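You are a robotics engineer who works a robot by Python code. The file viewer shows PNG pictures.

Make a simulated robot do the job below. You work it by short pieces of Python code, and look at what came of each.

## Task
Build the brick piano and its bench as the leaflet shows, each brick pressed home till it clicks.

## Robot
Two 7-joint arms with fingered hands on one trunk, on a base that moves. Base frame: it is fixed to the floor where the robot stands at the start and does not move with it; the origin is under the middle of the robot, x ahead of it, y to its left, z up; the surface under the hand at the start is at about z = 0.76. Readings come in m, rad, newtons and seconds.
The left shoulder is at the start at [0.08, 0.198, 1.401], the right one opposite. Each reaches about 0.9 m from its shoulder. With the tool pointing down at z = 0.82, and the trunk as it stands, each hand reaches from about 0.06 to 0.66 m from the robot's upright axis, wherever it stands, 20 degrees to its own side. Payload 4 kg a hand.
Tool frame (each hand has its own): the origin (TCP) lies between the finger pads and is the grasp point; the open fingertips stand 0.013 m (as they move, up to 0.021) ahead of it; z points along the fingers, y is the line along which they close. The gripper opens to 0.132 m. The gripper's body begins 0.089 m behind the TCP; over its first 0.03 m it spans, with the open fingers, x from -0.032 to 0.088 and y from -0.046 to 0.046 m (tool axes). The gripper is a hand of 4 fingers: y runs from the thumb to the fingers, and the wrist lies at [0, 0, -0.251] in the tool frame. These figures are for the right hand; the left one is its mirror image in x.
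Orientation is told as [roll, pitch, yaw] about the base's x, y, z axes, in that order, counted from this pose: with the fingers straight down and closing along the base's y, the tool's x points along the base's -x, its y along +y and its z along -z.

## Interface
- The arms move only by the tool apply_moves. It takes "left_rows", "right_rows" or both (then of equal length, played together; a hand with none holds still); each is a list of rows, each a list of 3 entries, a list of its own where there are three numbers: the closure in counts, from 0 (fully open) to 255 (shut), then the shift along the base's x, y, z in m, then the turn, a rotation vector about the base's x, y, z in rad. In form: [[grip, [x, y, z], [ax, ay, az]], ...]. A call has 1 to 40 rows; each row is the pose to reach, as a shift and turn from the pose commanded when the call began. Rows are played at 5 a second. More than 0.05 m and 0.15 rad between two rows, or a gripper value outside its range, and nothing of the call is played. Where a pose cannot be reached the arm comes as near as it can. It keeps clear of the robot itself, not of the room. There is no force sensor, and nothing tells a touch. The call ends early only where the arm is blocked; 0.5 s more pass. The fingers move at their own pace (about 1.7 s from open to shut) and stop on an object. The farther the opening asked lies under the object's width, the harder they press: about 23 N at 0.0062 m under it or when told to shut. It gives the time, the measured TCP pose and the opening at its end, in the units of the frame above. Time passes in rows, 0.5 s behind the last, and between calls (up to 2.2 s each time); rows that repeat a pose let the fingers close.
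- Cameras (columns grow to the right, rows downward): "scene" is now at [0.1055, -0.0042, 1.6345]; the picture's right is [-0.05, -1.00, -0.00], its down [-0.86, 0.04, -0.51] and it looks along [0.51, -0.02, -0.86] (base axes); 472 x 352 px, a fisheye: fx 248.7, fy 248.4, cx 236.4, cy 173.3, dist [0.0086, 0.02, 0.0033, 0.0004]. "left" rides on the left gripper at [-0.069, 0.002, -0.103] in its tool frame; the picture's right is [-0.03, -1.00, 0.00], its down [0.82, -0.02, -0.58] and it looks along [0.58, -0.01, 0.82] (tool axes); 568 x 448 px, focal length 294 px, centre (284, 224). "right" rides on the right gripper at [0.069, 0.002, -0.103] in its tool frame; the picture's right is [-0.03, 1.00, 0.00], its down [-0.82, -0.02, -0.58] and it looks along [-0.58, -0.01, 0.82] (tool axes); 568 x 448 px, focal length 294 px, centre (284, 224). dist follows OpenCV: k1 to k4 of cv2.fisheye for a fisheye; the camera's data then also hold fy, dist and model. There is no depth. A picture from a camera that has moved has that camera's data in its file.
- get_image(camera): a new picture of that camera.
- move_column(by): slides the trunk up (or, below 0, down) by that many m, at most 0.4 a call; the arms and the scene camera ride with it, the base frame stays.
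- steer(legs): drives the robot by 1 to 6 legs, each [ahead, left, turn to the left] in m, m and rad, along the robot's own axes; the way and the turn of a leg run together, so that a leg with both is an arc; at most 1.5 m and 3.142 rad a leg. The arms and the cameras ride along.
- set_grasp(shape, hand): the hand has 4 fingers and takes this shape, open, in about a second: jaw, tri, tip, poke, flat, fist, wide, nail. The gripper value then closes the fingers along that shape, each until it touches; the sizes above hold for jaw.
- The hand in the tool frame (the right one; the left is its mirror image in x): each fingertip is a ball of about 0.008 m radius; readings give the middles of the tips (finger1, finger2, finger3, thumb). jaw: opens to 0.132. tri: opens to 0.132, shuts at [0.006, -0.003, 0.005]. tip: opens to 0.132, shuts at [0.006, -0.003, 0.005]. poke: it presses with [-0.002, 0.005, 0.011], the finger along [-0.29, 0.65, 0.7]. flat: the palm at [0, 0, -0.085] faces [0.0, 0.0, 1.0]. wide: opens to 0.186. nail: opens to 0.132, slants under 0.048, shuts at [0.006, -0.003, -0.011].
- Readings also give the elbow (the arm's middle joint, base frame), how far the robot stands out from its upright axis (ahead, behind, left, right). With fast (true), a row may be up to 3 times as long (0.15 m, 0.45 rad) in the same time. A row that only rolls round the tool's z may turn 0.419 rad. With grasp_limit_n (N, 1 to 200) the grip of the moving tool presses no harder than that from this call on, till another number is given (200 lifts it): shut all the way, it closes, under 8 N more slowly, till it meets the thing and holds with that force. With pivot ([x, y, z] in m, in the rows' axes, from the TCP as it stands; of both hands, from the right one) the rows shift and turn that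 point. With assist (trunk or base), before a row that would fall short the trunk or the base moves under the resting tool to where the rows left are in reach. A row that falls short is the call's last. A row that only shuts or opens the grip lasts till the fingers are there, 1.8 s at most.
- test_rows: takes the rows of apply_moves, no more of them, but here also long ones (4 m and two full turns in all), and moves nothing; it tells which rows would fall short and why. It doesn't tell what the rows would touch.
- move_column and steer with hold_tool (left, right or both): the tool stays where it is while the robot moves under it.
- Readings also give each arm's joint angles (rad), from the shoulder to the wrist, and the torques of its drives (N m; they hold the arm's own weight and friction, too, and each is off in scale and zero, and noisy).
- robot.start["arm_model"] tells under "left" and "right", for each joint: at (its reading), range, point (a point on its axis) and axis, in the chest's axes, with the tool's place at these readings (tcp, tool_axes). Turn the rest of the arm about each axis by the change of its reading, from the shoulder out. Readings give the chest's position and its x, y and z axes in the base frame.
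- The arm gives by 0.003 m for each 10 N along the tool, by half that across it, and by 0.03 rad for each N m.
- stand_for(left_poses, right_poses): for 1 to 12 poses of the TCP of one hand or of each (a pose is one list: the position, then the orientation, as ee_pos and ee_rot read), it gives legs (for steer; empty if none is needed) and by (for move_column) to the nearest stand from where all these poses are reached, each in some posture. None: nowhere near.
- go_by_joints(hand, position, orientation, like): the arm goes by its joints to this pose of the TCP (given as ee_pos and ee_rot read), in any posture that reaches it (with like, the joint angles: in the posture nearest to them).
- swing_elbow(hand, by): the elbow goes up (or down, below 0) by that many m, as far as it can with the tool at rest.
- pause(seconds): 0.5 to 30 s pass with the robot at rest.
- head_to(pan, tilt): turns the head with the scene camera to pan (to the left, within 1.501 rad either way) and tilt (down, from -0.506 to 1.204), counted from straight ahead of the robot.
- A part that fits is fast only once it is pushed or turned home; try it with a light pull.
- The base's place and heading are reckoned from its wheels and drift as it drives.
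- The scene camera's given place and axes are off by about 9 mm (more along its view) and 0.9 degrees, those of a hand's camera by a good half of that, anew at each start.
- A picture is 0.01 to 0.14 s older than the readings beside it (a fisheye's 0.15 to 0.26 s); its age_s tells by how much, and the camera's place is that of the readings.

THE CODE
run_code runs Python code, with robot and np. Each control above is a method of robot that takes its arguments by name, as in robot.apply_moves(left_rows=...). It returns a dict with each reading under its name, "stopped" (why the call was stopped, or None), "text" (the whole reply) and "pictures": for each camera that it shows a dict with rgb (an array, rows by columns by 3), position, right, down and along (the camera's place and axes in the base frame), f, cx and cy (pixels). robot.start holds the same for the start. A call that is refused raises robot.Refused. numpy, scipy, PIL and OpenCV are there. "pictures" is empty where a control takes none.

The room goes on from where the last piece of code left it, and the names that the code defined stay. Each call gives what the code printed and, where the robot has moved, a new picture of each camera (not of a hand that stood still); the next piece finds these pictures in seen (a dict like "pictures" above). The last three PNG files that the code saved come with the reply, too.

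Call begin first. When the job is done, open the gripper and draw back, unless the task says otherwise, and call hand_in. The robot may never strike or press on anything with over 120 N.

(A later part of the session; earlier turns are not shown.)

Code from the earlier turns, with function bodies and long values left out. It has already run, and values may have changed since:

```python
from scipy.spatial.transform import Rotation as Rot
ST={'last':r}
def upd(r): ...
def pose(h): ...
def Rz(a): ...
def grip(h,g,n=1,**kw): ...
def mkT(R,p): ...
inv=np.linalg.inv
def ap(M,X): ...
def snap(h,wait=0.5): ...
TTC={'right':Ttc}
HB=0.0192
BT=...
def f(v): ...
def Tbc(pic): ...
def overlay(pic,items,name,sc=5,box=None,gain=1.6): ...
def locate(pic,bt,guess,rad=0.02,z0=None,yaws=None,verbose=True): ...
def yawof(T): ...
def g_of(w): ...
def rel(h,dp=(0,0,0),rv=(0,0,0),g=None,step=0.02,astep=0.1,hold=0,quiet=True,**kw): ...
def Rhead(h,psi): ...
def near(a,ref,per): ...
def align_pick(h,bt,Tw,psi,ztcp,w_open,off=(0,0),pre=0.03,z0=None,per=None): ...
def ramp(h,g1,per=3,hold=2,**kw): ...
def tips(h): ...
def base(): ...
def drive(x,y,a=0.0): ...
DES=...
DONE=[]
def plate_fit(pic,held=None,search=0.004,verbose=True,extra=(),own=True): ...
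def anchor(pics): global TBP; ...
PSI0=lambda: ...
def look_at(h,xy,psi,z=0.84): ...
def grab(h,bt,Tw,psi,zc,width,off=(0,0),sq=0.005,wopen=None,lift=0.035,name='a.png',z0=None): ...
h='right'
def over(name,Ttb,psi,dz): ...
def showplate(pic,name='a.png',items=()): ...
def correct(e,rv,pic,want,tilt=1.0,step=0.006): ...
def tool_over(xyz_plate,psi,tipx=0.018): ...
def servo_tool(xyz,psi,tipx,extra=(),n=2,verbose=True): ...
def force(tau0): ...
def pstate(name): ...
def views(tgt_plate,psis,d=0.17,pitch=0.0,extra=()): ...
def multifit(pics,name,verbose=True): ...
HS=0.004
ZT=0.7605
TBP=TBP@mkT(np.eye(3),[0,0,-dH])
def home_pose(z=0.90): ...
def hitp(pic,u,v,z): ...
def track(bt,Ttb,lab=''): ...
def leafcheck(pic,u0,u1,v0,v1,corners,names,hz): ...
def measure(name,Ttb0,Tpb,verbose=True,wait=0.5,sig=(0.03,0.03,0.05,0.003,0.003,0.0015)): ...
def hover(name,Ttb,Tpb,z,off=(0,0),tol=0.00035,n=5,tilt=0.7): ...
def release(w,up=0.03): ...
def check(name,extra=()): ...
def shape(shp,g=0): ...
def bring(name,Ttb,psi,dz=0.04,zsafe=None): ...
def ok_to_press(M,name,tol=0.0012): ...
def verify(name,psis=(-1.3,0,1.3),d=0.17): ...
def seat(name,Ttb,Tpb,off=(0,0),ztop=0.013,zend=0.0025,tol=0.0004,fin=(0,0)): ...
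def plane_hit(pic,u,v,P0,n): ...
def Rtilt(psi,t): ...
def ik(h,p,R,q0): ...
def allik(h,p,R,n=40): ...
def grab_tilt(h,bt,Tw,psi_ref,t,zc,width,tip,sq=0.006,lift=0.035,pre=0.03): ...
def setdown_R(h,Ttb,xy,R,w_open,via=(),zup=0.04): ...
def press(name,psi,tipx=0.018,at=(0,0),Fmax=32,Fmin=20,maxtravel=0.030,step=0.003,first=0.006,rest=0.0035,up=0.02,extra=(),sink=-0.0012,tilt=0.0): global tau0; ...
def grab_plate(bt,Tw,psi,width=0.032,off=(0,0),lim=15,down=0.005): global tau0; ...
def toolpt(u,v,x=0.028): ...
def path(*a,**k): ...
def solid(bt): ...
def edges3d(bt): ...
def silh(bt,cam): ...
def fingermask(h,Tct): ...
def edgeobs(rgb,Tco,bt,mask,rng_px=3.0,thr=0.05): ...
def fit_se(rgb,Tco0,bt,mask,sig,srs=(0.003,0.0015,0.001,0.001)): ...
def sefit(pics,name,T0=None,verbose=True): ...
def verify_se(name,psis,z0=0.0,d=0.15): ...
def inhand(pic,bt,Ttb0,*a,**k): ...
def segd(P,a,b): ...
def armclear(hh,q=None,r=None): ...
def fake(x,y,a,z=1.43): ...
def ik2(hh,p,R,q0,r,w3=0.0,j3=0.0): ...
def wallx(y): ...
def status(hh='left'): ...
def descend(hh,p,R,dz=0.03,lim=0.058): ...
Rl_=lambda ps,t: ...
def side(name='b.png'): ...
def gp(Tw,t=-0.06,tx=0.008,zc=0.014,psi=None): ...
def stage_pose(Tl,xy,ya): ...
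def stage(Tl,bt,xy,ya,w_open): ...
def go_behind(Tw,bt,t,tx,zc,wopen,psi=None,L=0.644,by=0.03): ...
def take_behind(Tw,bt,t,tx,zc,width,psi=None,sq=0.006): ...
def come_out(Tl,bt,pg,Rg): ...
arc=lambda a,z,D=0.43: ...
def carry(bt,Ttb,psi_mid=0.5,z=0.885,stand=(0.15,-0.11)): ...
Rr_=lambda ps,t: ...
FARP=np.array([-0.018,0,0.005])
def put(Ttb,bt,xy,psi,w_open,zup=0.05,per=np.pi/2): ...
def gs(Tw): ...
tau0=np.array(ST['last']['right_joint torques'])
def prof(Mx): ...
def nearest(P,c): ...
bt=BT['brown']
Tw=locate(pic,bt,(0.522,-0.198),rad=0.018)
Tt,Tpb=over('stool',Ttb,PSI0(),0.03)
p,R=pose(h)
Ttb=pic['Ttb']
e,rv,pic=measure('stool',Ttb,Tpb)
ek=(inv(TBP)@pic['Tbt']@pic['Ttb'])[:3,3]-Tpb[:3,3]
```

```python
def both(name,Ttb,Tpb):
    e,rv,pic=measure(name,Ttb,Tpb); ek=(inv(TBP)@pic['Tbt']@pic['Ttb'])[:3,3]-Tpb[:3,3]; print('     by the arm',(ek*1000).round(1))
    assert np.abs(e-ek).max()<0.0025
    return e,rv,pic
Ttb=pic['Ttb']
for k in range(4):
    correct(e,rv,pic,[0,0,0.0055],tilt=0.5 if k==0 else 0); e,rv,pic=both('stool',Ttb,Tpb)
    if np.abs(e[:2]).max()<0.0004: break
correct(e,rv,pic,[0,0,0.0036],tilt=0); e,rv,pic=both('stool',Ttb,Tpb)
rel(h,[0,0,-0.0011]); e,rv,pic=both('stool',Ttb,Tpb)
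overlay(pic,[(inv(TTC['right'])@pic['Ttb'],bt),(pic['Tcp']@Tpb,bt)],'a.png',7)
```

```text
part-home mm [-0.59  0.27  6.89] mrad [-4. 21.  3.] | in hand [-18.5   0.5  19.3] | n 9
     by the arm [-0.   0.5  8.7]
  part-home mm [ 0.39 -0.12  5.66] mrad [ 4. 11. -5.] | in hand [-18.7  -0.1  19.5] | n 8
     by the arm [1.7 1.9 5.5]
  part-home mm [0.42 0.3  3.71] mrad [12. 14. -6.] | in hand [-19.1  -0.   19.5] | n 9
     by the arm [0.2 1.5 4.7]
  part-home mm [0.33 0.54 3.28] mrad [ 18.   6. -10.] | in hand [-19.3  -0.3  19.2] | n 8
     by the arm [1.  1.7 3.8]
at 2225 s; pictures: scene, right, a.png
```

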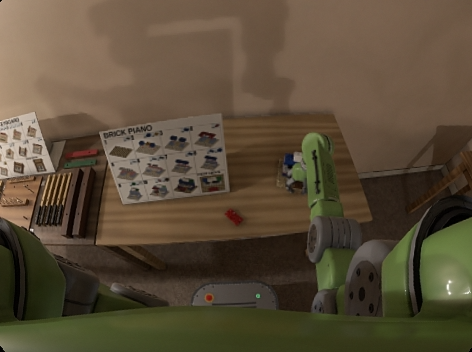

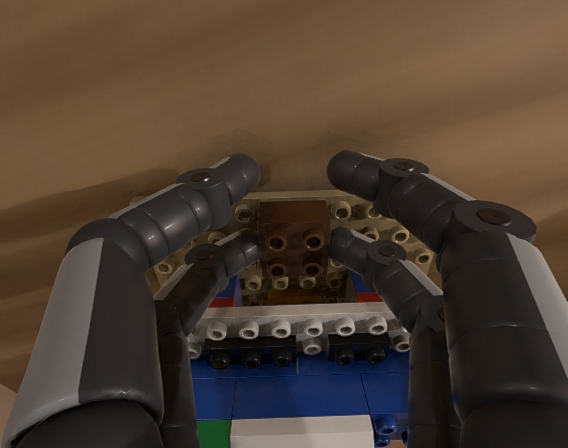

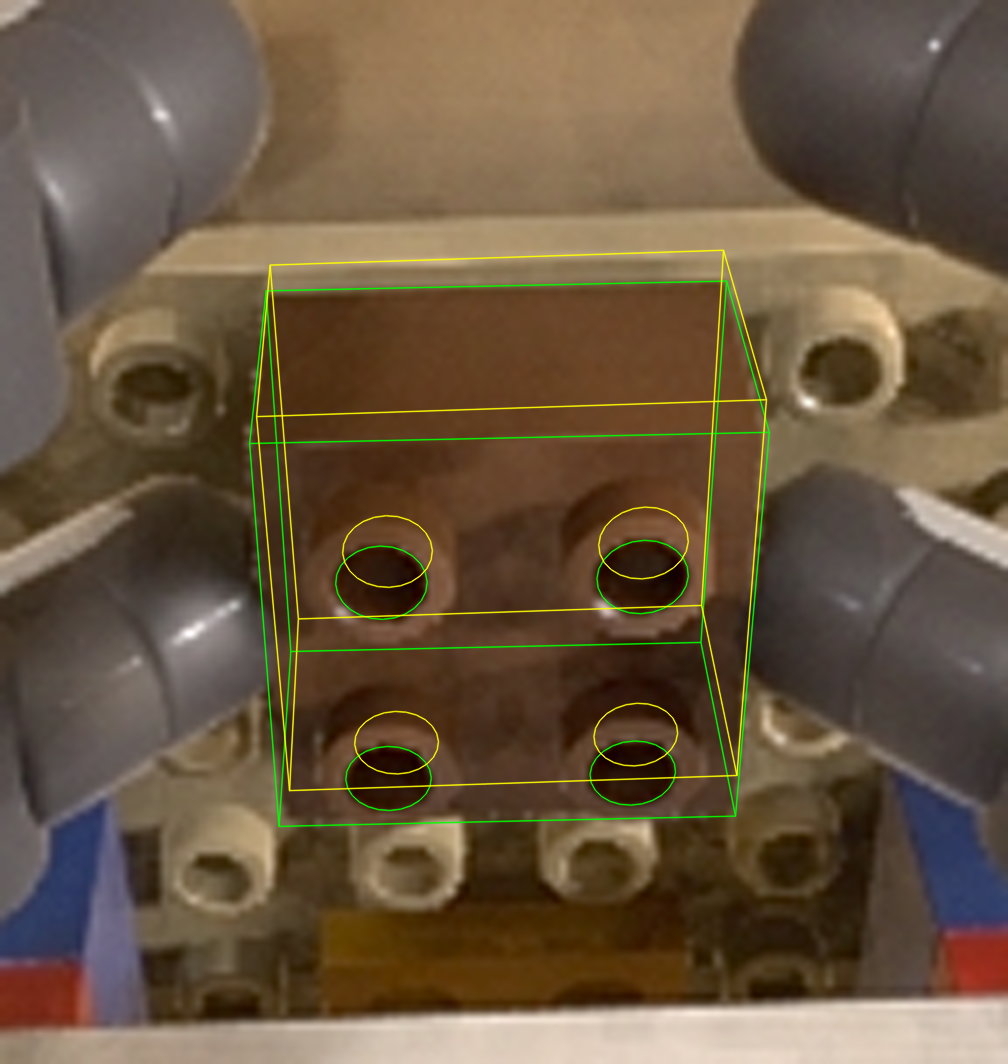

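```python
release(0.05,up=0.04)
grip(h,g_of(0.10),3)
p,R=pose(h); rel(h,Rz(PSI0())@np.array([0.012,0,0.01]))
M,pic=check('stool'); print(len(pic['used']),ok_to_press(M,'stool')); anchor([pic])
overlay(pic,[(pic['Tcp']@M,bt)],'a.png',7)
```

```text
   stool vs home mm [-0.03 -0.03  3.4 ] mrad [26. 32.  2.] studs 4
   stud offsets: lateral max 0.73, z 2.91..3.85
38 True
  plate centre [ 0.6158 -0.3717  0.7685] yaw -102.53
at 2230 s; pictures: scene, right, a.png
```

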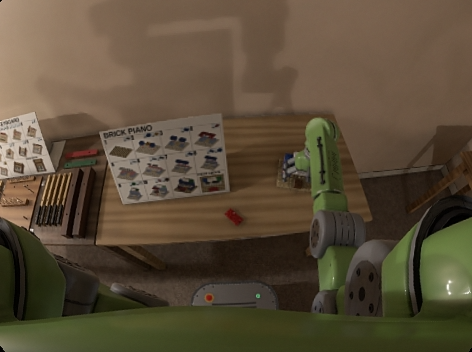

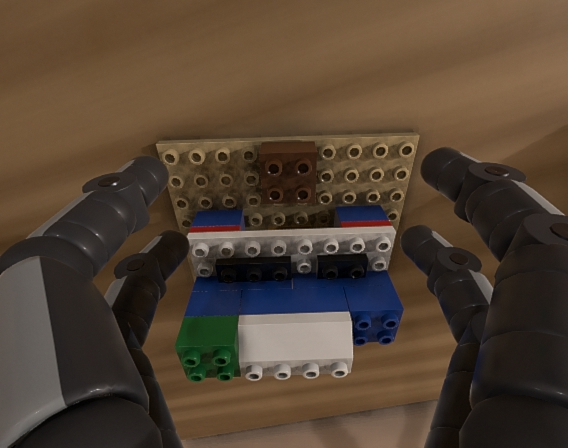

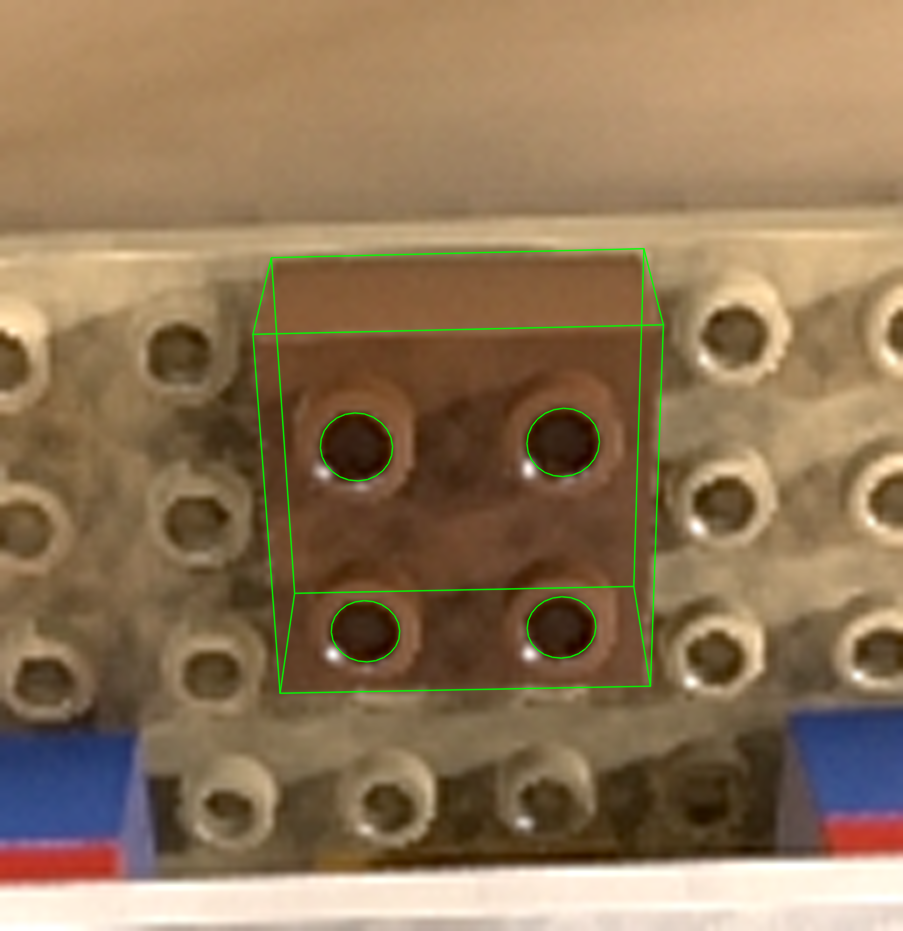

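```python
shape('jaw',255)
top=DES['stool']['T'][:3,3]+[0,0,HB+HS]
p,R=tool_over(top+[0,0,0.0075],PSI0(),-0.018); p0,_=pose(h)
path(h,[([p[0],p[1],p0[2]],R),(p,R)],quiet=True,step=0.015)
pic=snap(h); plate_fit(pic,extra=['stool']); print(pic['used']*1000)
Tm=inv(pic['Tcp'])@inv(TTC['right']); print((ap(Tm,[-0.018,0,0.013])-top)*1000)
showplate(pic,'b.png')
```

```text
plate: studs 7 / 50 res 0.16 off mm [ 0.4  1.  -0.7] mrad [4. 3. 2.]
[[  8.   8.   4.]
 [152.   8.   4.]
 [ 40.  40.   4.]
 [ 56.  56.  36.]
 [ 72.  56.  36.]
 [ 72.  72.  36.]
 [ 40.  88.  68.]]
[0.070663   0.79283176 7.35584974]
at 2237 s; pictures: scene, right, b.png
```

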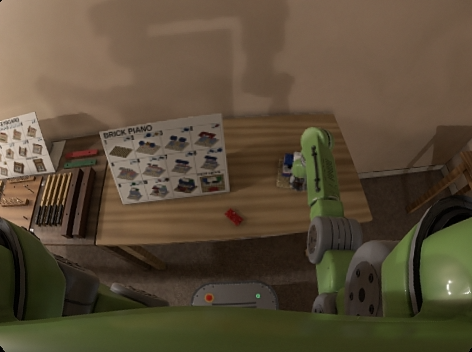

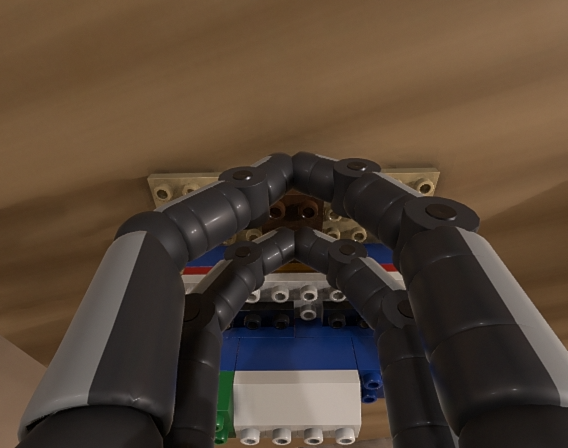

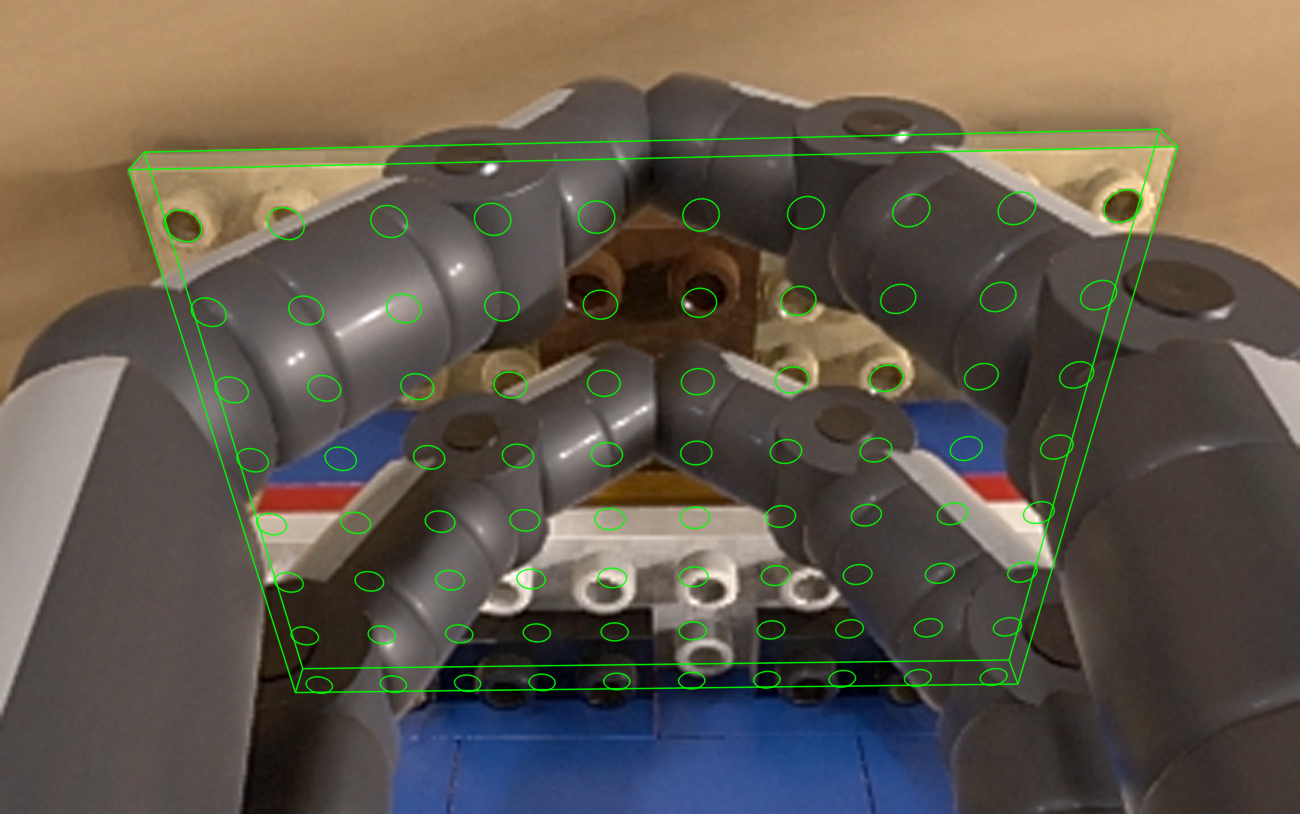

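```python
def press_here(name,tipx,first,Fmax=21,maxtravel=0.030,up=0.03):
    global tau0
    d=DES[name]; top=d['T'][:3,3]+[0,0,d['bt']['h']+HS]
    upd(robot.pause(seconds=0.5)); tau0=np.array(ST['last']['right_joint torques']); tot=0; out=[]
    while tot<maxtravel-1e-6:
        dz=first if tot==0 else 0.003
        r=rel('right',[0,0,-dz],step=0.002); tot+=dz; pic=snap('right'); Fz=force(tau0)
        o=ap(inv(TBP)@pic['Tbt'],[tipx,0,0.013])-top
        out.append('%d:(%.1f %.1f %.1f) %.0fN'%(round(tot*1000),*(o*1000),Fz))
        if Fz>Fmax or r['stopped']: break
    print('   ',' | '.join(out))
    rel('right',[0,0,tot*0.6],step=0.005); rel('right',[0,0,tot*0.4+up],step=0.012)
rel(h,TBP[:3,:3]@np.array([0,-0.0006,-0.002]))
press_here('stool',-0.018,0.006)
grip(h,g_of(0.10),4)
rel(h,[0,0,0.05])
V,M=verify('stool',psis=(0.22-0.6,0.22,0.22+0.6),d=0.215)
```

```text
6:(-0.7 2.7 1.3) 6N | 9:(-0.6 2.9 0.9) 8N | 12:(0.6 2.4 -0.3) 11N | 15:(0.4 2.4 -0.6) 14N | 18:(-0.1 2.2 -1.7) 16N | 21:(-1.0 1.3 -3.5) 19N | 24:(-1.0 1.9 -2.2) 23N
stool vs home mm [0.16 0.02 0.36] mrad [-40.  -8.   1.] stud z -0.04 0.72 res 0.06 n [4, 4, 4]
  plate centre [ 0.616  -0.372   0.7668] yaw -102.42
at 2257 s; pictures: scene, right, a.png
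```

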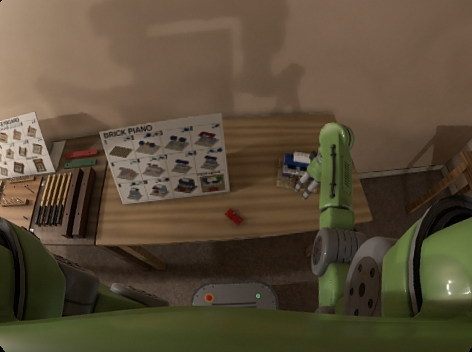

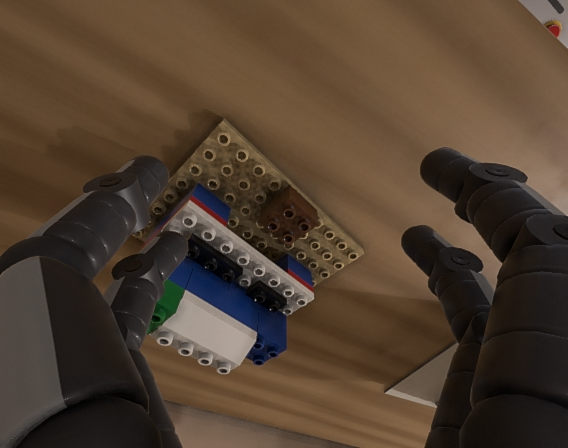

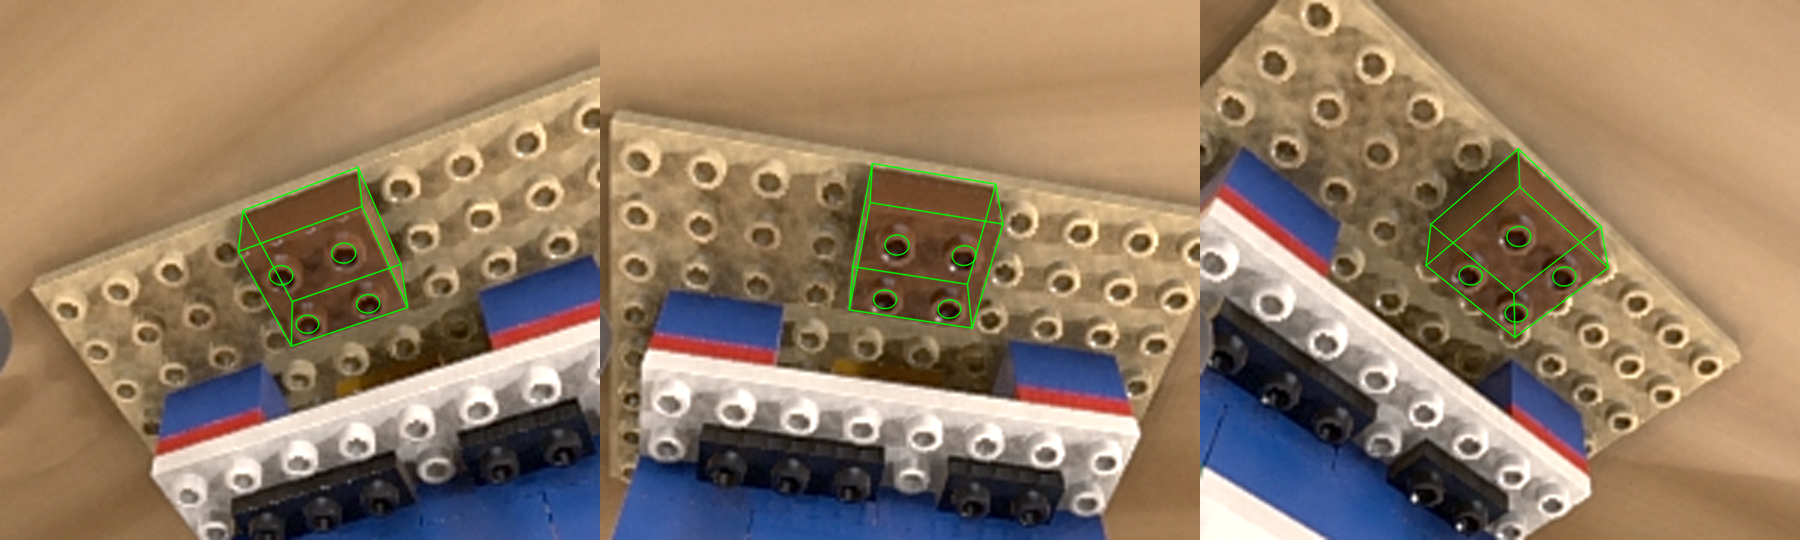

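```python
def pre_press(name,at,tipx,psi,z=0.004):
    d=DES[name]; top=d['T'][:3,3]+[at[0],at[1],d['bt']['h']+HS]
    p,R=tool_over(top+[0,0,z+0.004],psi,tipx); p0,_=pose(h)
    path(h,[([p[0],p[1],max(p0[2],p[2])],R),(p,R)],quiet=True,step=0.02)
    for k in range(2):
        pic=snap(h); plate_fit(pic,extra=[name]); o=ap(inv(pic['Tcp'])@inv(TTC['right']),[tipx,0,0.013])-top; print('  tips off mm',(o*1000).round(1))
        dv=np.array([0,0,z])-o
        assert np.abs(dv).max()<0.008
        if np.abs(dv[:2]).max()<0.0006 and k>0: break
        rel(h,TBP[:3,:3]@dv,step=0.004)
shape('jaw',255)
pre_press('stool',(0,-0.005),-0.018,PSI0())
press_here('stool',-0.018,0.007,Fmax=19)
grip(h,g_of(0.10),4)
rel(h,[0,0,0.05])
V,M=verify('stool',psis=(-0.6,0.0,0.6),d=0.215)
```

```text
plate: studs 4 / 50 res 0.07 off mm [-0.2 -1.1  0.7] mrad [ 0.  0. -4.]
  tips off mm [0.7 1.8 7. ]
  plate: studs 4 / 50 res 0.06 off mm [-1.   0.8  0.6] mrad [-4. -0. -4.]
  tips off mm [ 0.4 -0.6  4.5]
    7:(-1.0 -5.2 1.5) 5N | 10:(-2.5 -5.6 0.0) 6N | 13:(-1.8 -3.6 -1.1) 9N | 16:(-2.0 -3.5 -1.3) 12N | 19:(-2.3 -3.5 -0.6) 17N | 22:(-2.5 -3.4 -0.8) 21N
stool vs home mm [-0.11  0.07 -0.16] mrad [-2.  4.  3.] stud z -0.21 -0.11 res 0.07 n [4, 4, 4]
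  plate centre [ 0.6171 -0.3718  0.7675] yaw -102.43
at 2285 s; pictures: scene, right, a.png
```

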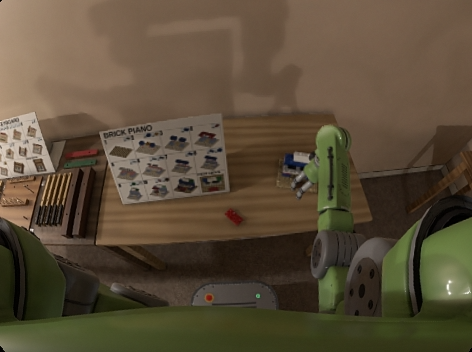

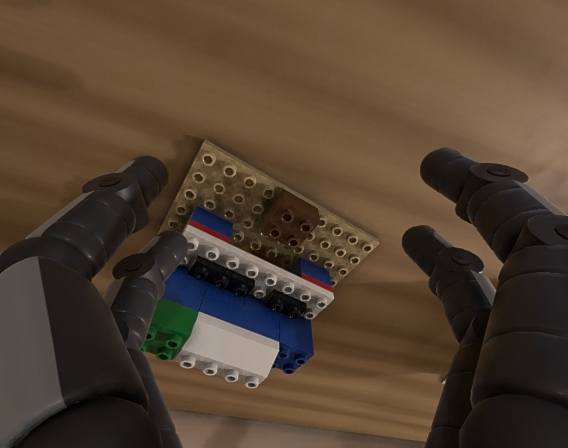

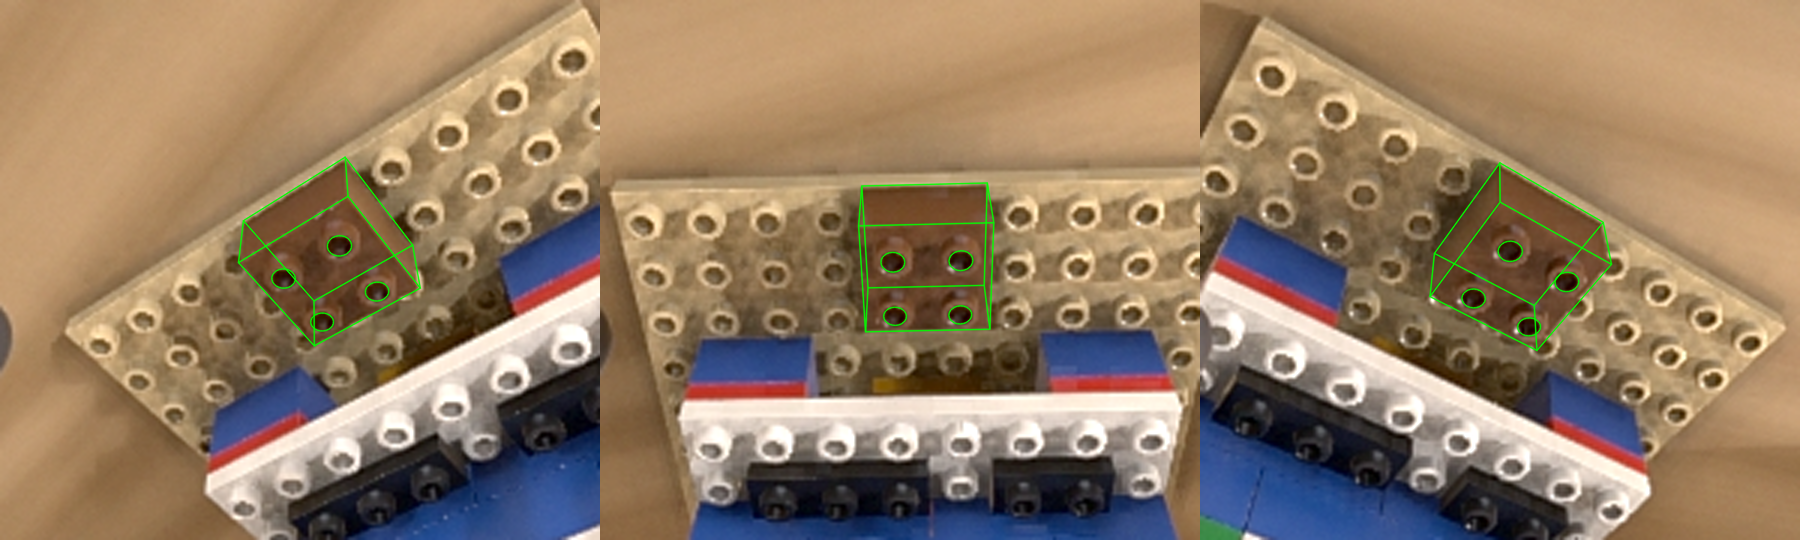

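```python
DONE.append('stool')
rel(h,[-0.03,0,0.02]); home_pose(z=0.89); drive(0.0,-0.03)
bt=BT['red']
pic=look_at(h,(0.452,-0.115),-0.8,z=0.85)
Tw=locate(pic,bt,(0.452,-0.115),rad=0.018)
psi=near(yawof(Tw)-np.pi/2,-0.8,np.pi); print(np.degrees(psi))
Tw,pic=align_pick(h,bt,Tw,psi,ZT+0.0155,0.076,off=(-0.018,0),pre=0.025)
tau0=np.array(ST['last']['right_joint torques'])
Ttb=inhand(snap(h),bt,inv(pic['Tbt'])@Tw)
for k in range(4):
    rel(h,[0,0,-0.002],step=0.002); Ttb,pic=track(bt,Ttb,'down')
    if force(tau0)>3.5: break
```

```text
base [-0.0016, -0.0275, -0.001] None
  found [ 0.4558 -0.115 ] yaw 44.0 score 0.54 studs 8 / 8 res 0.15
-46.024906735952555
  found [ 0.4562 -0.1147] yaw 44.0 score 0.53 studs 8 / 8 res 0.32
  corr mm [ -1.    0.4 -24.7] mrad [ 1. -0. -4.]
  found [ 0.4563 -0.1146] yaw 43.8 score 0.58 studs 8 / 8 res 0.21
  corr mm [-0.9 -0.5  1.8] mrad [ 1. -0. -6.]
  in hand: pos mm [-19.1   0.7  16.3] change mrad/mm [-10.7   1.9  12.9   1.8  -1.3  -2.6] studs 8 res 0.07
down in hand [-19.3   0.4  14.1] tilt [-4.  5.] over table 0.1 F 1.6 tips y [ 45.7  45.9 -45.5 -46.2] z [4.6 5.  5.1 4.7]
down in hand [-20.    1.8  13.6] tilt [-5.  4.] over table -0.9 F 4.5 tips y [ 45.7  45.6 -46.9 -46.2] z [4.6 5.3 4.8 4.7]
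at 2300 s; pictures: scene, right, left
```

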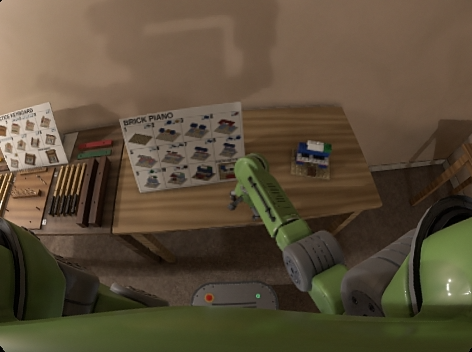

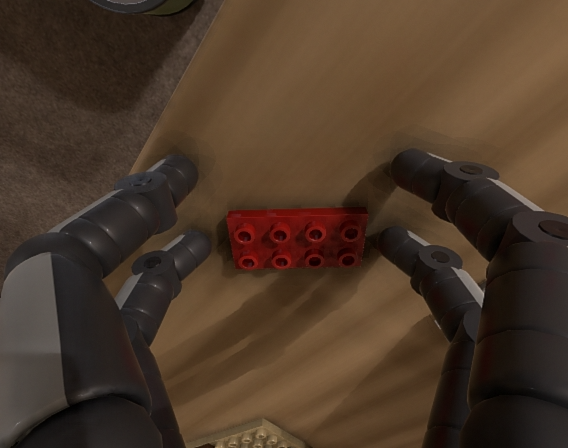

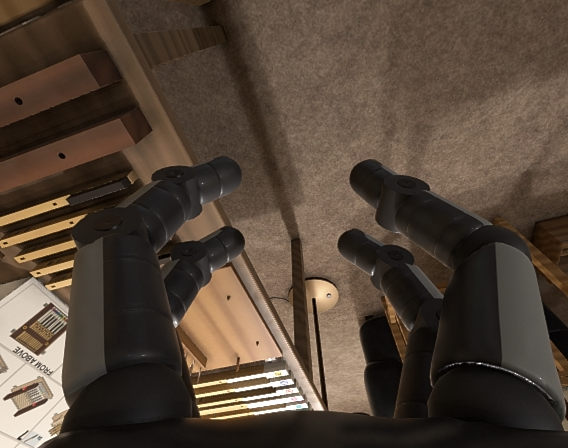

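```python
ramp(h,g_of(0.064-0.0035),per=2)
Ttb,pic=track(bt,Ttb,'shut')
try:
    for k in range(3):
        rel(h,[0,0,0.002],step=0.002); Ttb,pic=track(bt,Ttb,'lift')
    for k in range(3):
        upd(robot.pause(seconds=2)); Ttb,pic=track(bt,Ttb,'hold')
except RuntimeError as ex_: print(ex_)
```

```text
shut in hand [-20.    0.6  13.9] tilt [-6.  3.] over table -1.1 F 5.4 tips y [ 38.6  38.3 -39.2 -39.3] z [4.8 5.1 5.  4.9]
lift in hand [-20.1  -0.3  14.5] tilt [-6.  5.] over table -0.5 F 1.1 tips y [ 37.8  38.2 -39.2 -39.3] z [5.5 4.3 6.4 4.9]
lift in hand [-20.1  -0.2  15.8] tilt [-4.  5.] over table -0.8 F 0.7 tips y [ 37.8  38.2 -39.2 -39.3] z [5.5 4.3 6.4 4.9]
lift in hand [-20.3  -0.3  18.1] tilt [-9.  7.] over table 0.0 F 0.4 tips y [ 37.8  38.2 -39.2 -39.3] z [5.5 4.3 6.4 4.9]
hold in hand [-20.3  -0.2  18. ] tilt [-7.  6.] over table 0.1 F 1.0 tips y [ 37.8  38.2 -39.2 -39.3] z [5.5 4.3 6.4 4.9]
hold in hand [-20.3  -0.1  17.9] tilt [-6.  4.] over table 0.1 F 0.9 tips y [ 37.8  38.2 -39.2 -39.3] z [5.5 4.3 6.4 4.9]
hold in hand [-20.3  -0.1  17.9] tilt [-7.  5.] over table 0.1 F 0.8 tips y [ 37.8  38.2 -39.2 -39.3] z [5.5 4.3 6.4 4.9]
at 2316 s; pictures: scene, right
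```

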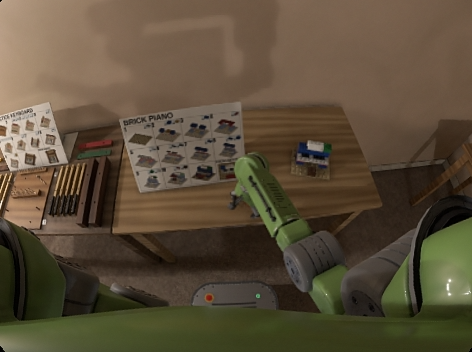

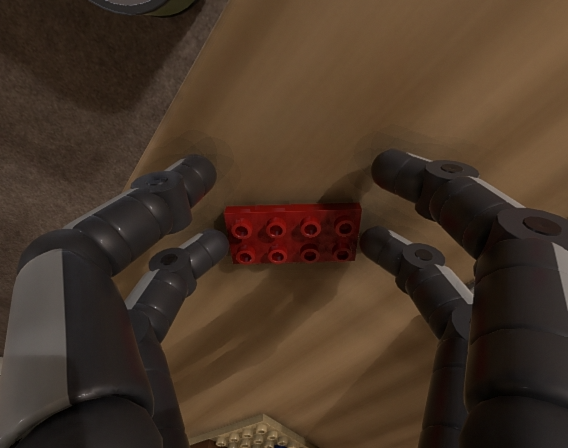

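```python
ramp(h,g_of(0.080),per=5); rel(h,[0,0,0.06],step=0.015)
pic=snap(h); Tw=locate(pic,bt,Tw[:2,3],rad=0.008,yaws=yawof(Tw)+np.radians(np.arange(-6,6.1,1.5)))
psi=near(yawof(Tw),0.77,np.pi); c=Tw[:3,3]
path(h,[([c[0],c[1],0.84],Rhead(h,psi))],quiet=True)
shape('nail',g_of(0.044))
Ttb=grab_plate(bt,Tw,psi,width=0.032,off=(0,0),lim=12)
```

```text
found [ 0.4541 -0.1156] yaw 43.9 score 0.56 studs 8 / 8 res 0.12
  found [ 0.4541 -0.1158] yaw 44.0 score 0.56 studs 8 / 8 res 0.22
  corr mm [ -0.6   0.  -20.9] mrad [4. 4. 3.]
  found [ 0.4533 -0.1152] yaw 44.0 score 0.6 studs 8 / 8 res 0.14
  corr mm [-0.2  1.   1.1] mrad [ 1.  1. -1.]
down in hand [ 0.9 -0.9 -3.5] tilt [-4.  0.] over table 1.1 F 2.9 tips y [ 30.5  29.4 -30.3 -29.9] z [-10.7 -11.2 -11.2 -11.2]
shut in hand [ 2.1 -0.3 -4.1] tilt [-2. -3.] over table 0.5 F 4.2 tips y [ 20.2  20.6 -21.1 -21.8] z [-12.4 -12.3 -11.8 -12. ]
lift in hand [ 1.9 -0.4 -2.4] tilt [-3. -1.] over table 0.1 F 3.2 tips y [ 20.2  20.6 -21.1 -21.8] z [-12.4 -11.3 -11.8 -12. ]
lift in hand [ 1.9 -0.4 -2. ] tilt [-4. -2.] over table -0.5 F -0.2 tips y [ 20.2  20.6 -21.1 -21.8] z [-12.4 -11.3 -11.8 -12. ]
lift in hand [ 1.9 -0.4 -2. ] tilt [-4. -1.] over table 3.9 F 0.3 tips y [ 20.2  20.6 -21.1 -21.8] z [-12.4 -11.3 -11.8 -12. ]
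lift in hand [ 1.9 -0.4 -2. ] tilt [-4. -1.] over table 5.3 F -0.2 tips y [ 20.2  20.6 -21.1 -21.8] z [-12.4 -11.3 -11.8 -12. ]
hold in hand [ 1.9 -0.4 -2. ] tilt [-4. -2.] over table 4.9 F -0.1 tips y [ 20.2  20.6 -21.1 -21.8] z [-12.4 -11.3 -11.8 -12. ]
hold in hand [ 2.  -0.4 -2. ] tilt [-4. -1.] over table 5.7 F 0.0 tips y [ 20.2  20.6 -21.1 -21.8] z [-12.4 -11.3 -11.8 -12. ]
hold in hand [ 1.9 -0.4 -2. ] tilt [-4. -1.] over table 6.3 F 0.2 tips y [ 20.2  20.6 -21.1 -21.8] z [-12.4 -11.3 -11.8 -12. ]
at 2345 s; pictures: scene, right, a.png
```

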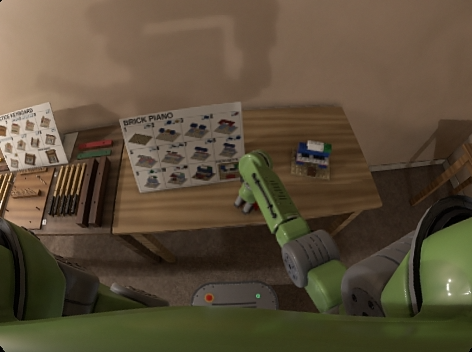

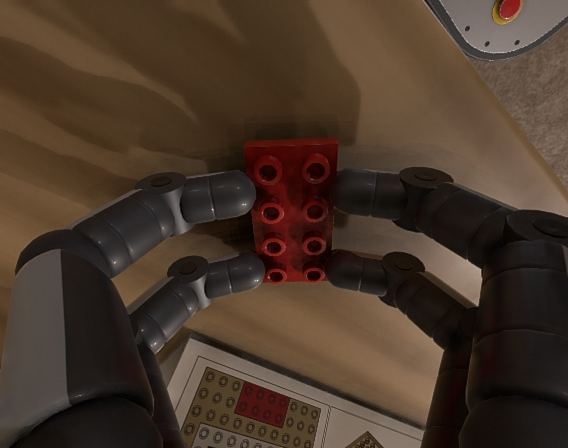

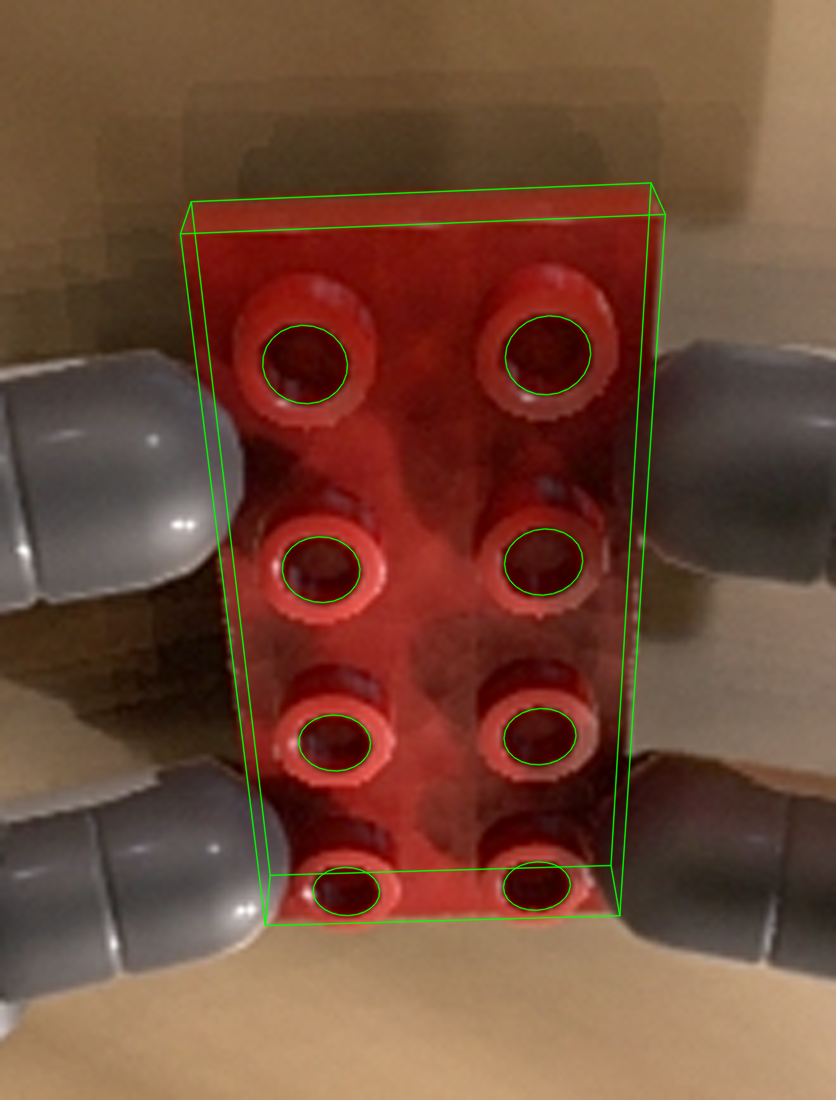

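```python
DES['rest']={'kind':'red','bt':BT['red'],'c0':7,'r0':4,'w':2,'d':4,'z':0.0832,'T':mkT(Rz(np.pi/2),[0.128,0.096,0.0832])}
rel(h,[0,0,0.02],step=0.006); Ttb,pic=track(bt,Ttb,'up')
p,R=pose(h); B=base()
path(h,[([p[0],p[1],0.885],R),(ap(B,[0.45,-0.20,0.885]),Rhead(h,0.0))],quiet=True,step=0.012,astep=0.06); Ttb,pic=track(bt,Ttb,'high')
drive(0.13,-0.11); Ttb,pic=track(bt,Ttb,'driven')
Tt,Tpb=over('rest',Ttb,PSI0(),0.025); print(Tt[:3,3])
path(h,[([Tt[0,3],Tt[1,3],0.885],Tt[:3,:3]),(Tt[:3,3],Tt[:3,:3])],quiet=True,step=0.012,astep=0.06)
pic=snap('right'); Ttb=inhand(pic,bt,Ttb,sig=(0.03,0.03,0.05,0.003,0.003,0.0015))
plate_fit(pic,held=(bt,Ttb),search=0.0075); anchor([pic])
showplate(pic,'b.png',items=[(inv(TTC['right'])@Ttb,bt)])
e,rv,pic=measure('rest',Ttb,Tpb)
```

```text
up in hand [ 1.9 -0.4 -2. ] tilt [-3. -2.] over table 25.9 F -0.4 tips y [ 20.2  20.6 -21.1 -21.8] z [-12.4 -11.3 -11.8 -12. ]
high in hand [ 2.1 -0.5 -1.9] tilt [-7.  2.] over table 126.8 F 1.3 tips y [ 20.2  20.6 -21.1 -21.8] z [-12.4 -11.3 -11.8 -12. ]
base [0.1331, -0.1122, 0.001] None
driven in hand [ 1.9 -0.5 -1.8] tilt [-7. -2.] over table 126.7 F 0.8 tips y [ 20.2  20.6 -21.1 -21.8] z [-12.4 -11.3 -11.8 -12. ]
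[ 0.64000087 -0.42553326  0.87395219]
  in hand: pos mm [ 1.8 -0.4 -1.6] change mrad/mm [ 3.5 -1.1 -0.1  0.1  0.1 -0.2] studs 8 res 0.2
  plate: studs 28 / 47 res 0.13 off mm [ 1.7  1.7 -0.4] mrad [-1.  1. -2.]
  plate centre [ 0.6184 -0.3738  0.7671] yaw -102.53
  part-home mm [-0.48 -0.95 24.05] mrad [0. 3. 1.] | in hand [ 1.8 -0.4 -1.6] | n 27
at 2359 s; pictures: scene, right, left, b.png
```

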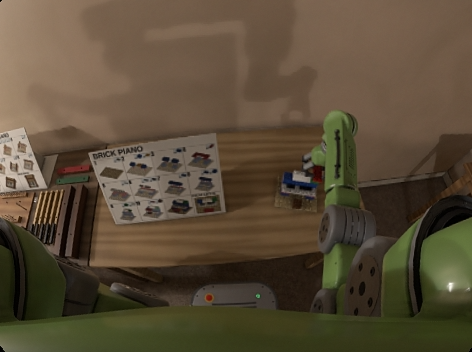

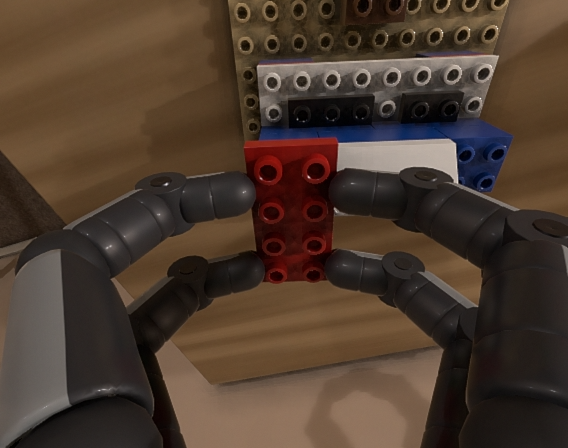

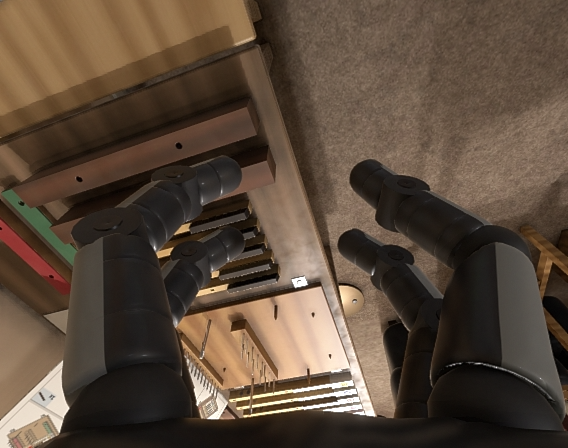

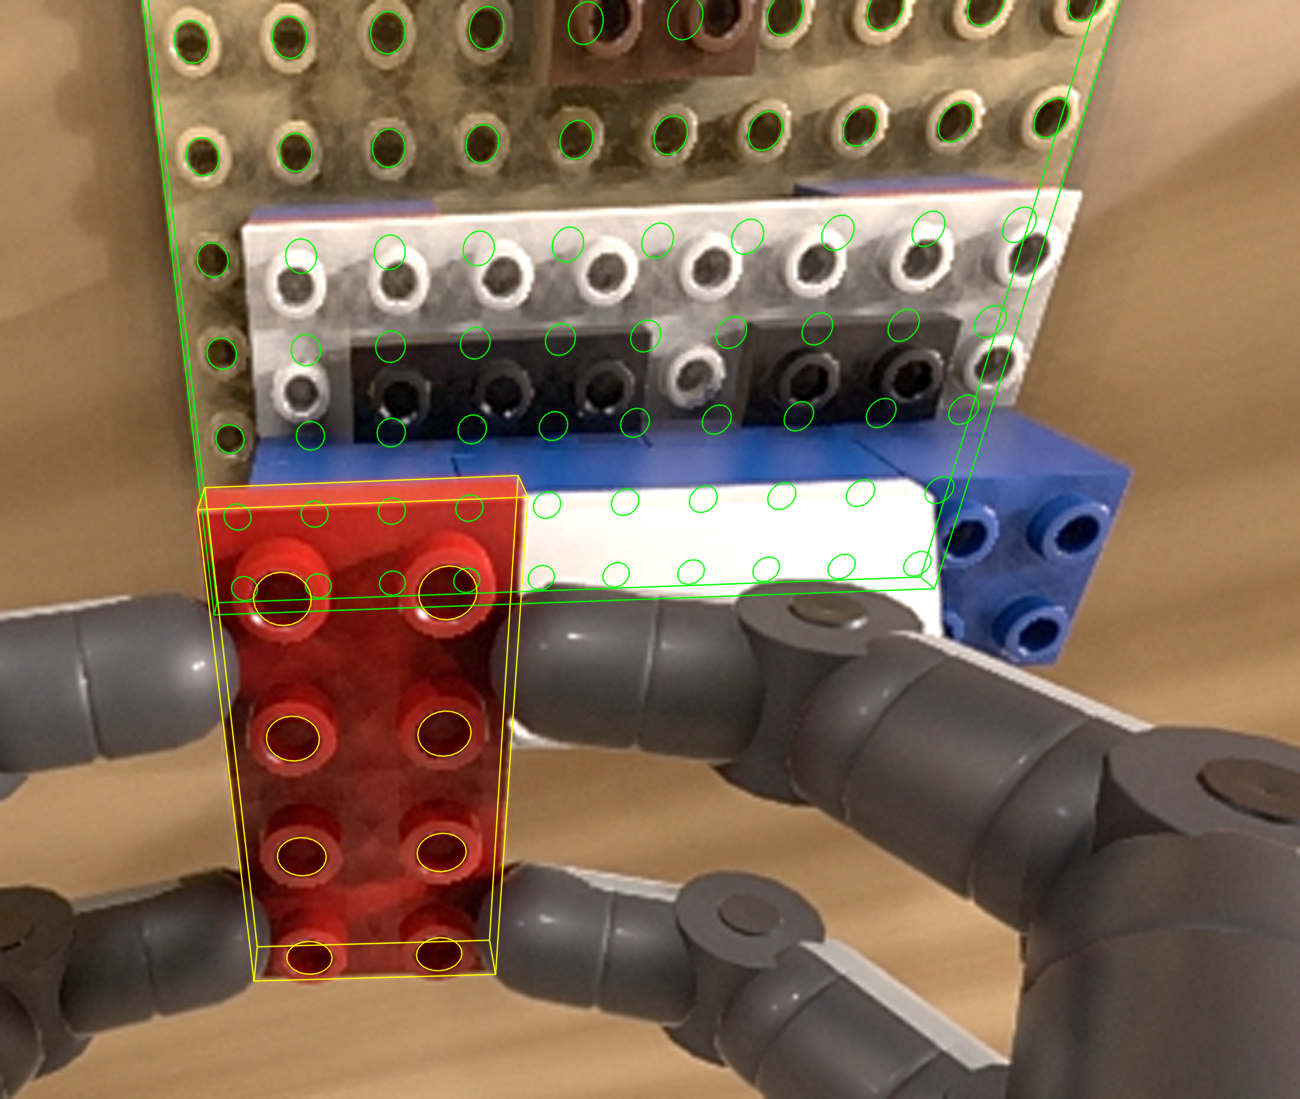

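```python
Ttb=pic['Ttb']
e,rv,pic=hover('rest',Ttb,Tpb,0.0065,tol=0.0004,n=4)
correct(e,rv,pic,[0,0,0.0042],tilt=0,step=0.002); e,rv,pic=measure('rest',Ttb,Tpb)
if e[2]>0.0046 or np.abs(e[:2]).max()>0.0005:
    correct(e,rv,pic,[0,0,0.004],tilt=0,step=0.002); e,rv,pic=measure('rest',Ttb,Tpb)
assert np.abs(e[:2]).max()<0.0008 and e[2]<0.005
release(0.044,up=0.035)
M,pic=check('rest')
overlay(pic,[(pic['Tcp']@M,bt)],'a.png',6)
```

```text
part-home mm [-0.47 -0.91 24.07] mrad [1. 3. 1.] | in hand [ 1.8 -0.4 -1.6] | n 27
  part-home mm [-0.44 -0.51  6.93] mrad [0. 4. 1.] | in hand [ 1.8 -0.5 -1.6] | n 25
  part-home mm [-0.21  0.39  6.51] mrad [1. 3. 1.] | in hand [ 1.8 -0.5 -1.6] | n 26
  part-home mm [-0.35  0.13  4.5 ] mrad [ 1.  6. -0.] | in hand [ 1.8 -0.5 -1.6] | n 26
   rest vs home mm [0.14 0.15 3.46] mrad [9. 2. 0.] studs 8
at 2367 s; pictures: scene, right, a.png
```

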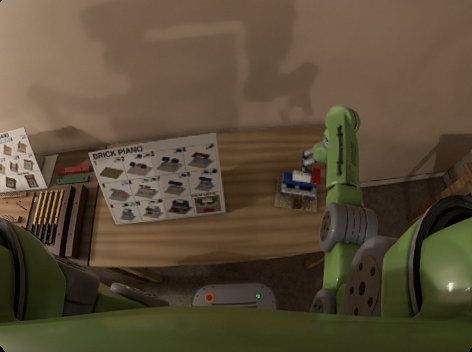

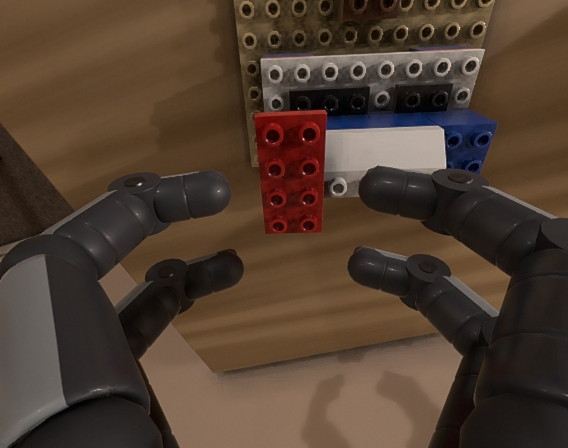

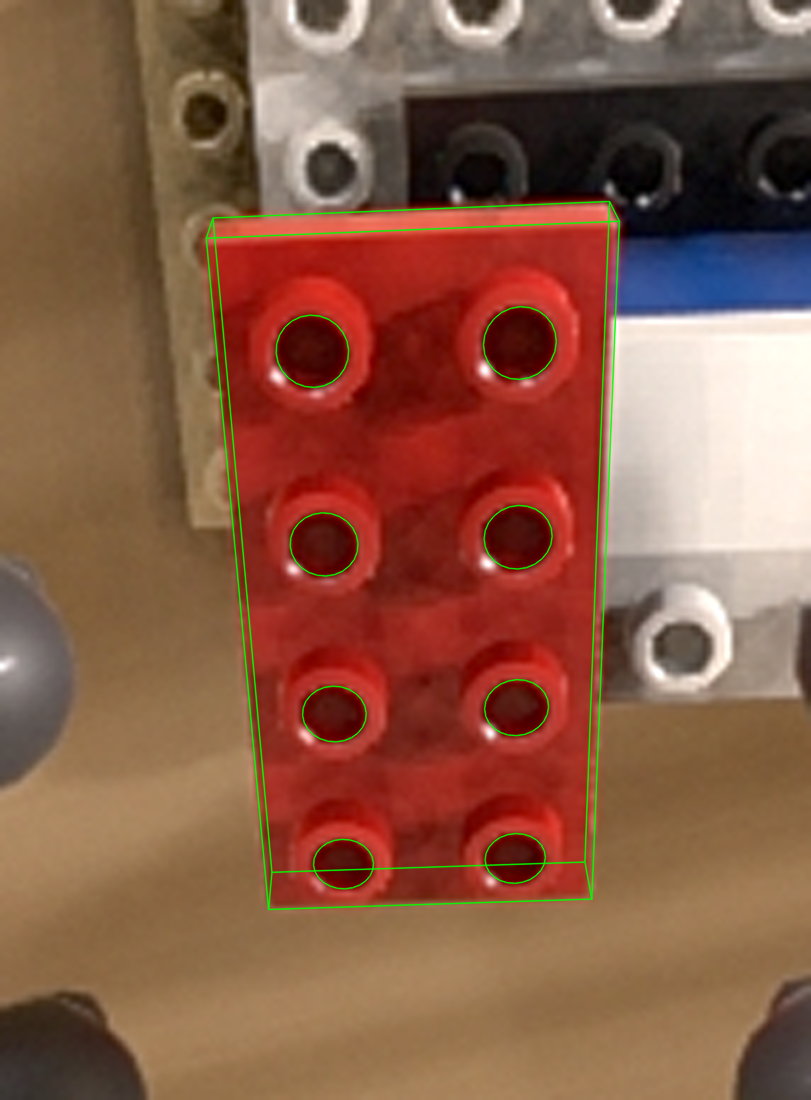

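```python
rel(h,[0,0,0.02]); shape('jaw',g_of(0.078))
psi=PSI0()+np.pi/2
def rest_target(Wp,dz):
    ps=near(yawof(Wp)+np.pi/2,psi,np.pi); R=Rhead(h,ps); return Wp[:3,3]+[0,0,0.0028+dz]-R@FARP,R
p,R=rest_target(TBP@M,0.03); p0,_=pose(h)
path(h,[([p[0],p[1],p0[2]],R),(p,R)],quiet=True,step=0.02)
for dz in (0.012,0.0,0.0,0.0):
    pic=snap(h); plate_fit(pic,extra=['rest'],verbose=False); Wp=Tbc(pic)@pic['Tcp']@M
    p,R=rest_target(Wp,dz); p0,Ra=pose(h); rv=Rot.from_matrix(R@Ra.T).as_rotvec(); print('corr',((p-p0)*1000).round(1),(rv*1000).round(0),len(pic['used']))
    if dz==0 and np.abs(p-p0).max()<0.0007: break
    rel(h,p-p0,rv,step=0.006)
pic=snap(h); plate_fit(pic,extra=['rest'],verbose=False); Ttb=TTC[h]@pic['Tcp']@M; print('by the plate',(Ttb[:3,3]*1000).round(1))
Ttb=inhand(pic,bt,Ttb); print(tips(h))
overlay(pic,[(inv(TTC[h])@Ttb,bt)],'a.png',6)
```

```text
corr [ -1.5   1.  -18.2] [2. 4. 7.] 26
corr [  1.   -0.3 -11.5] [ 3.  3. -2.] 24
corr [-0.3 -0.4 -0.2] [ 3.  3. -2.] 22
by the plate [-17.5   0.1   8. ]
  in hand: pos mm [-17.7   0.3   8. ] change mrad/mm [ 6.4  8.1  0.2 -0.2  0.2 -0.1] studs 8 res 0.06
[[17.2, 46.7, 4.6], [-17.3, 47.9, 5.4], [-17.8, -46.9, 4.9], [18.4, -46.9, 5.6]]
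at 2378 s; pictures: scene, right, a.png
```

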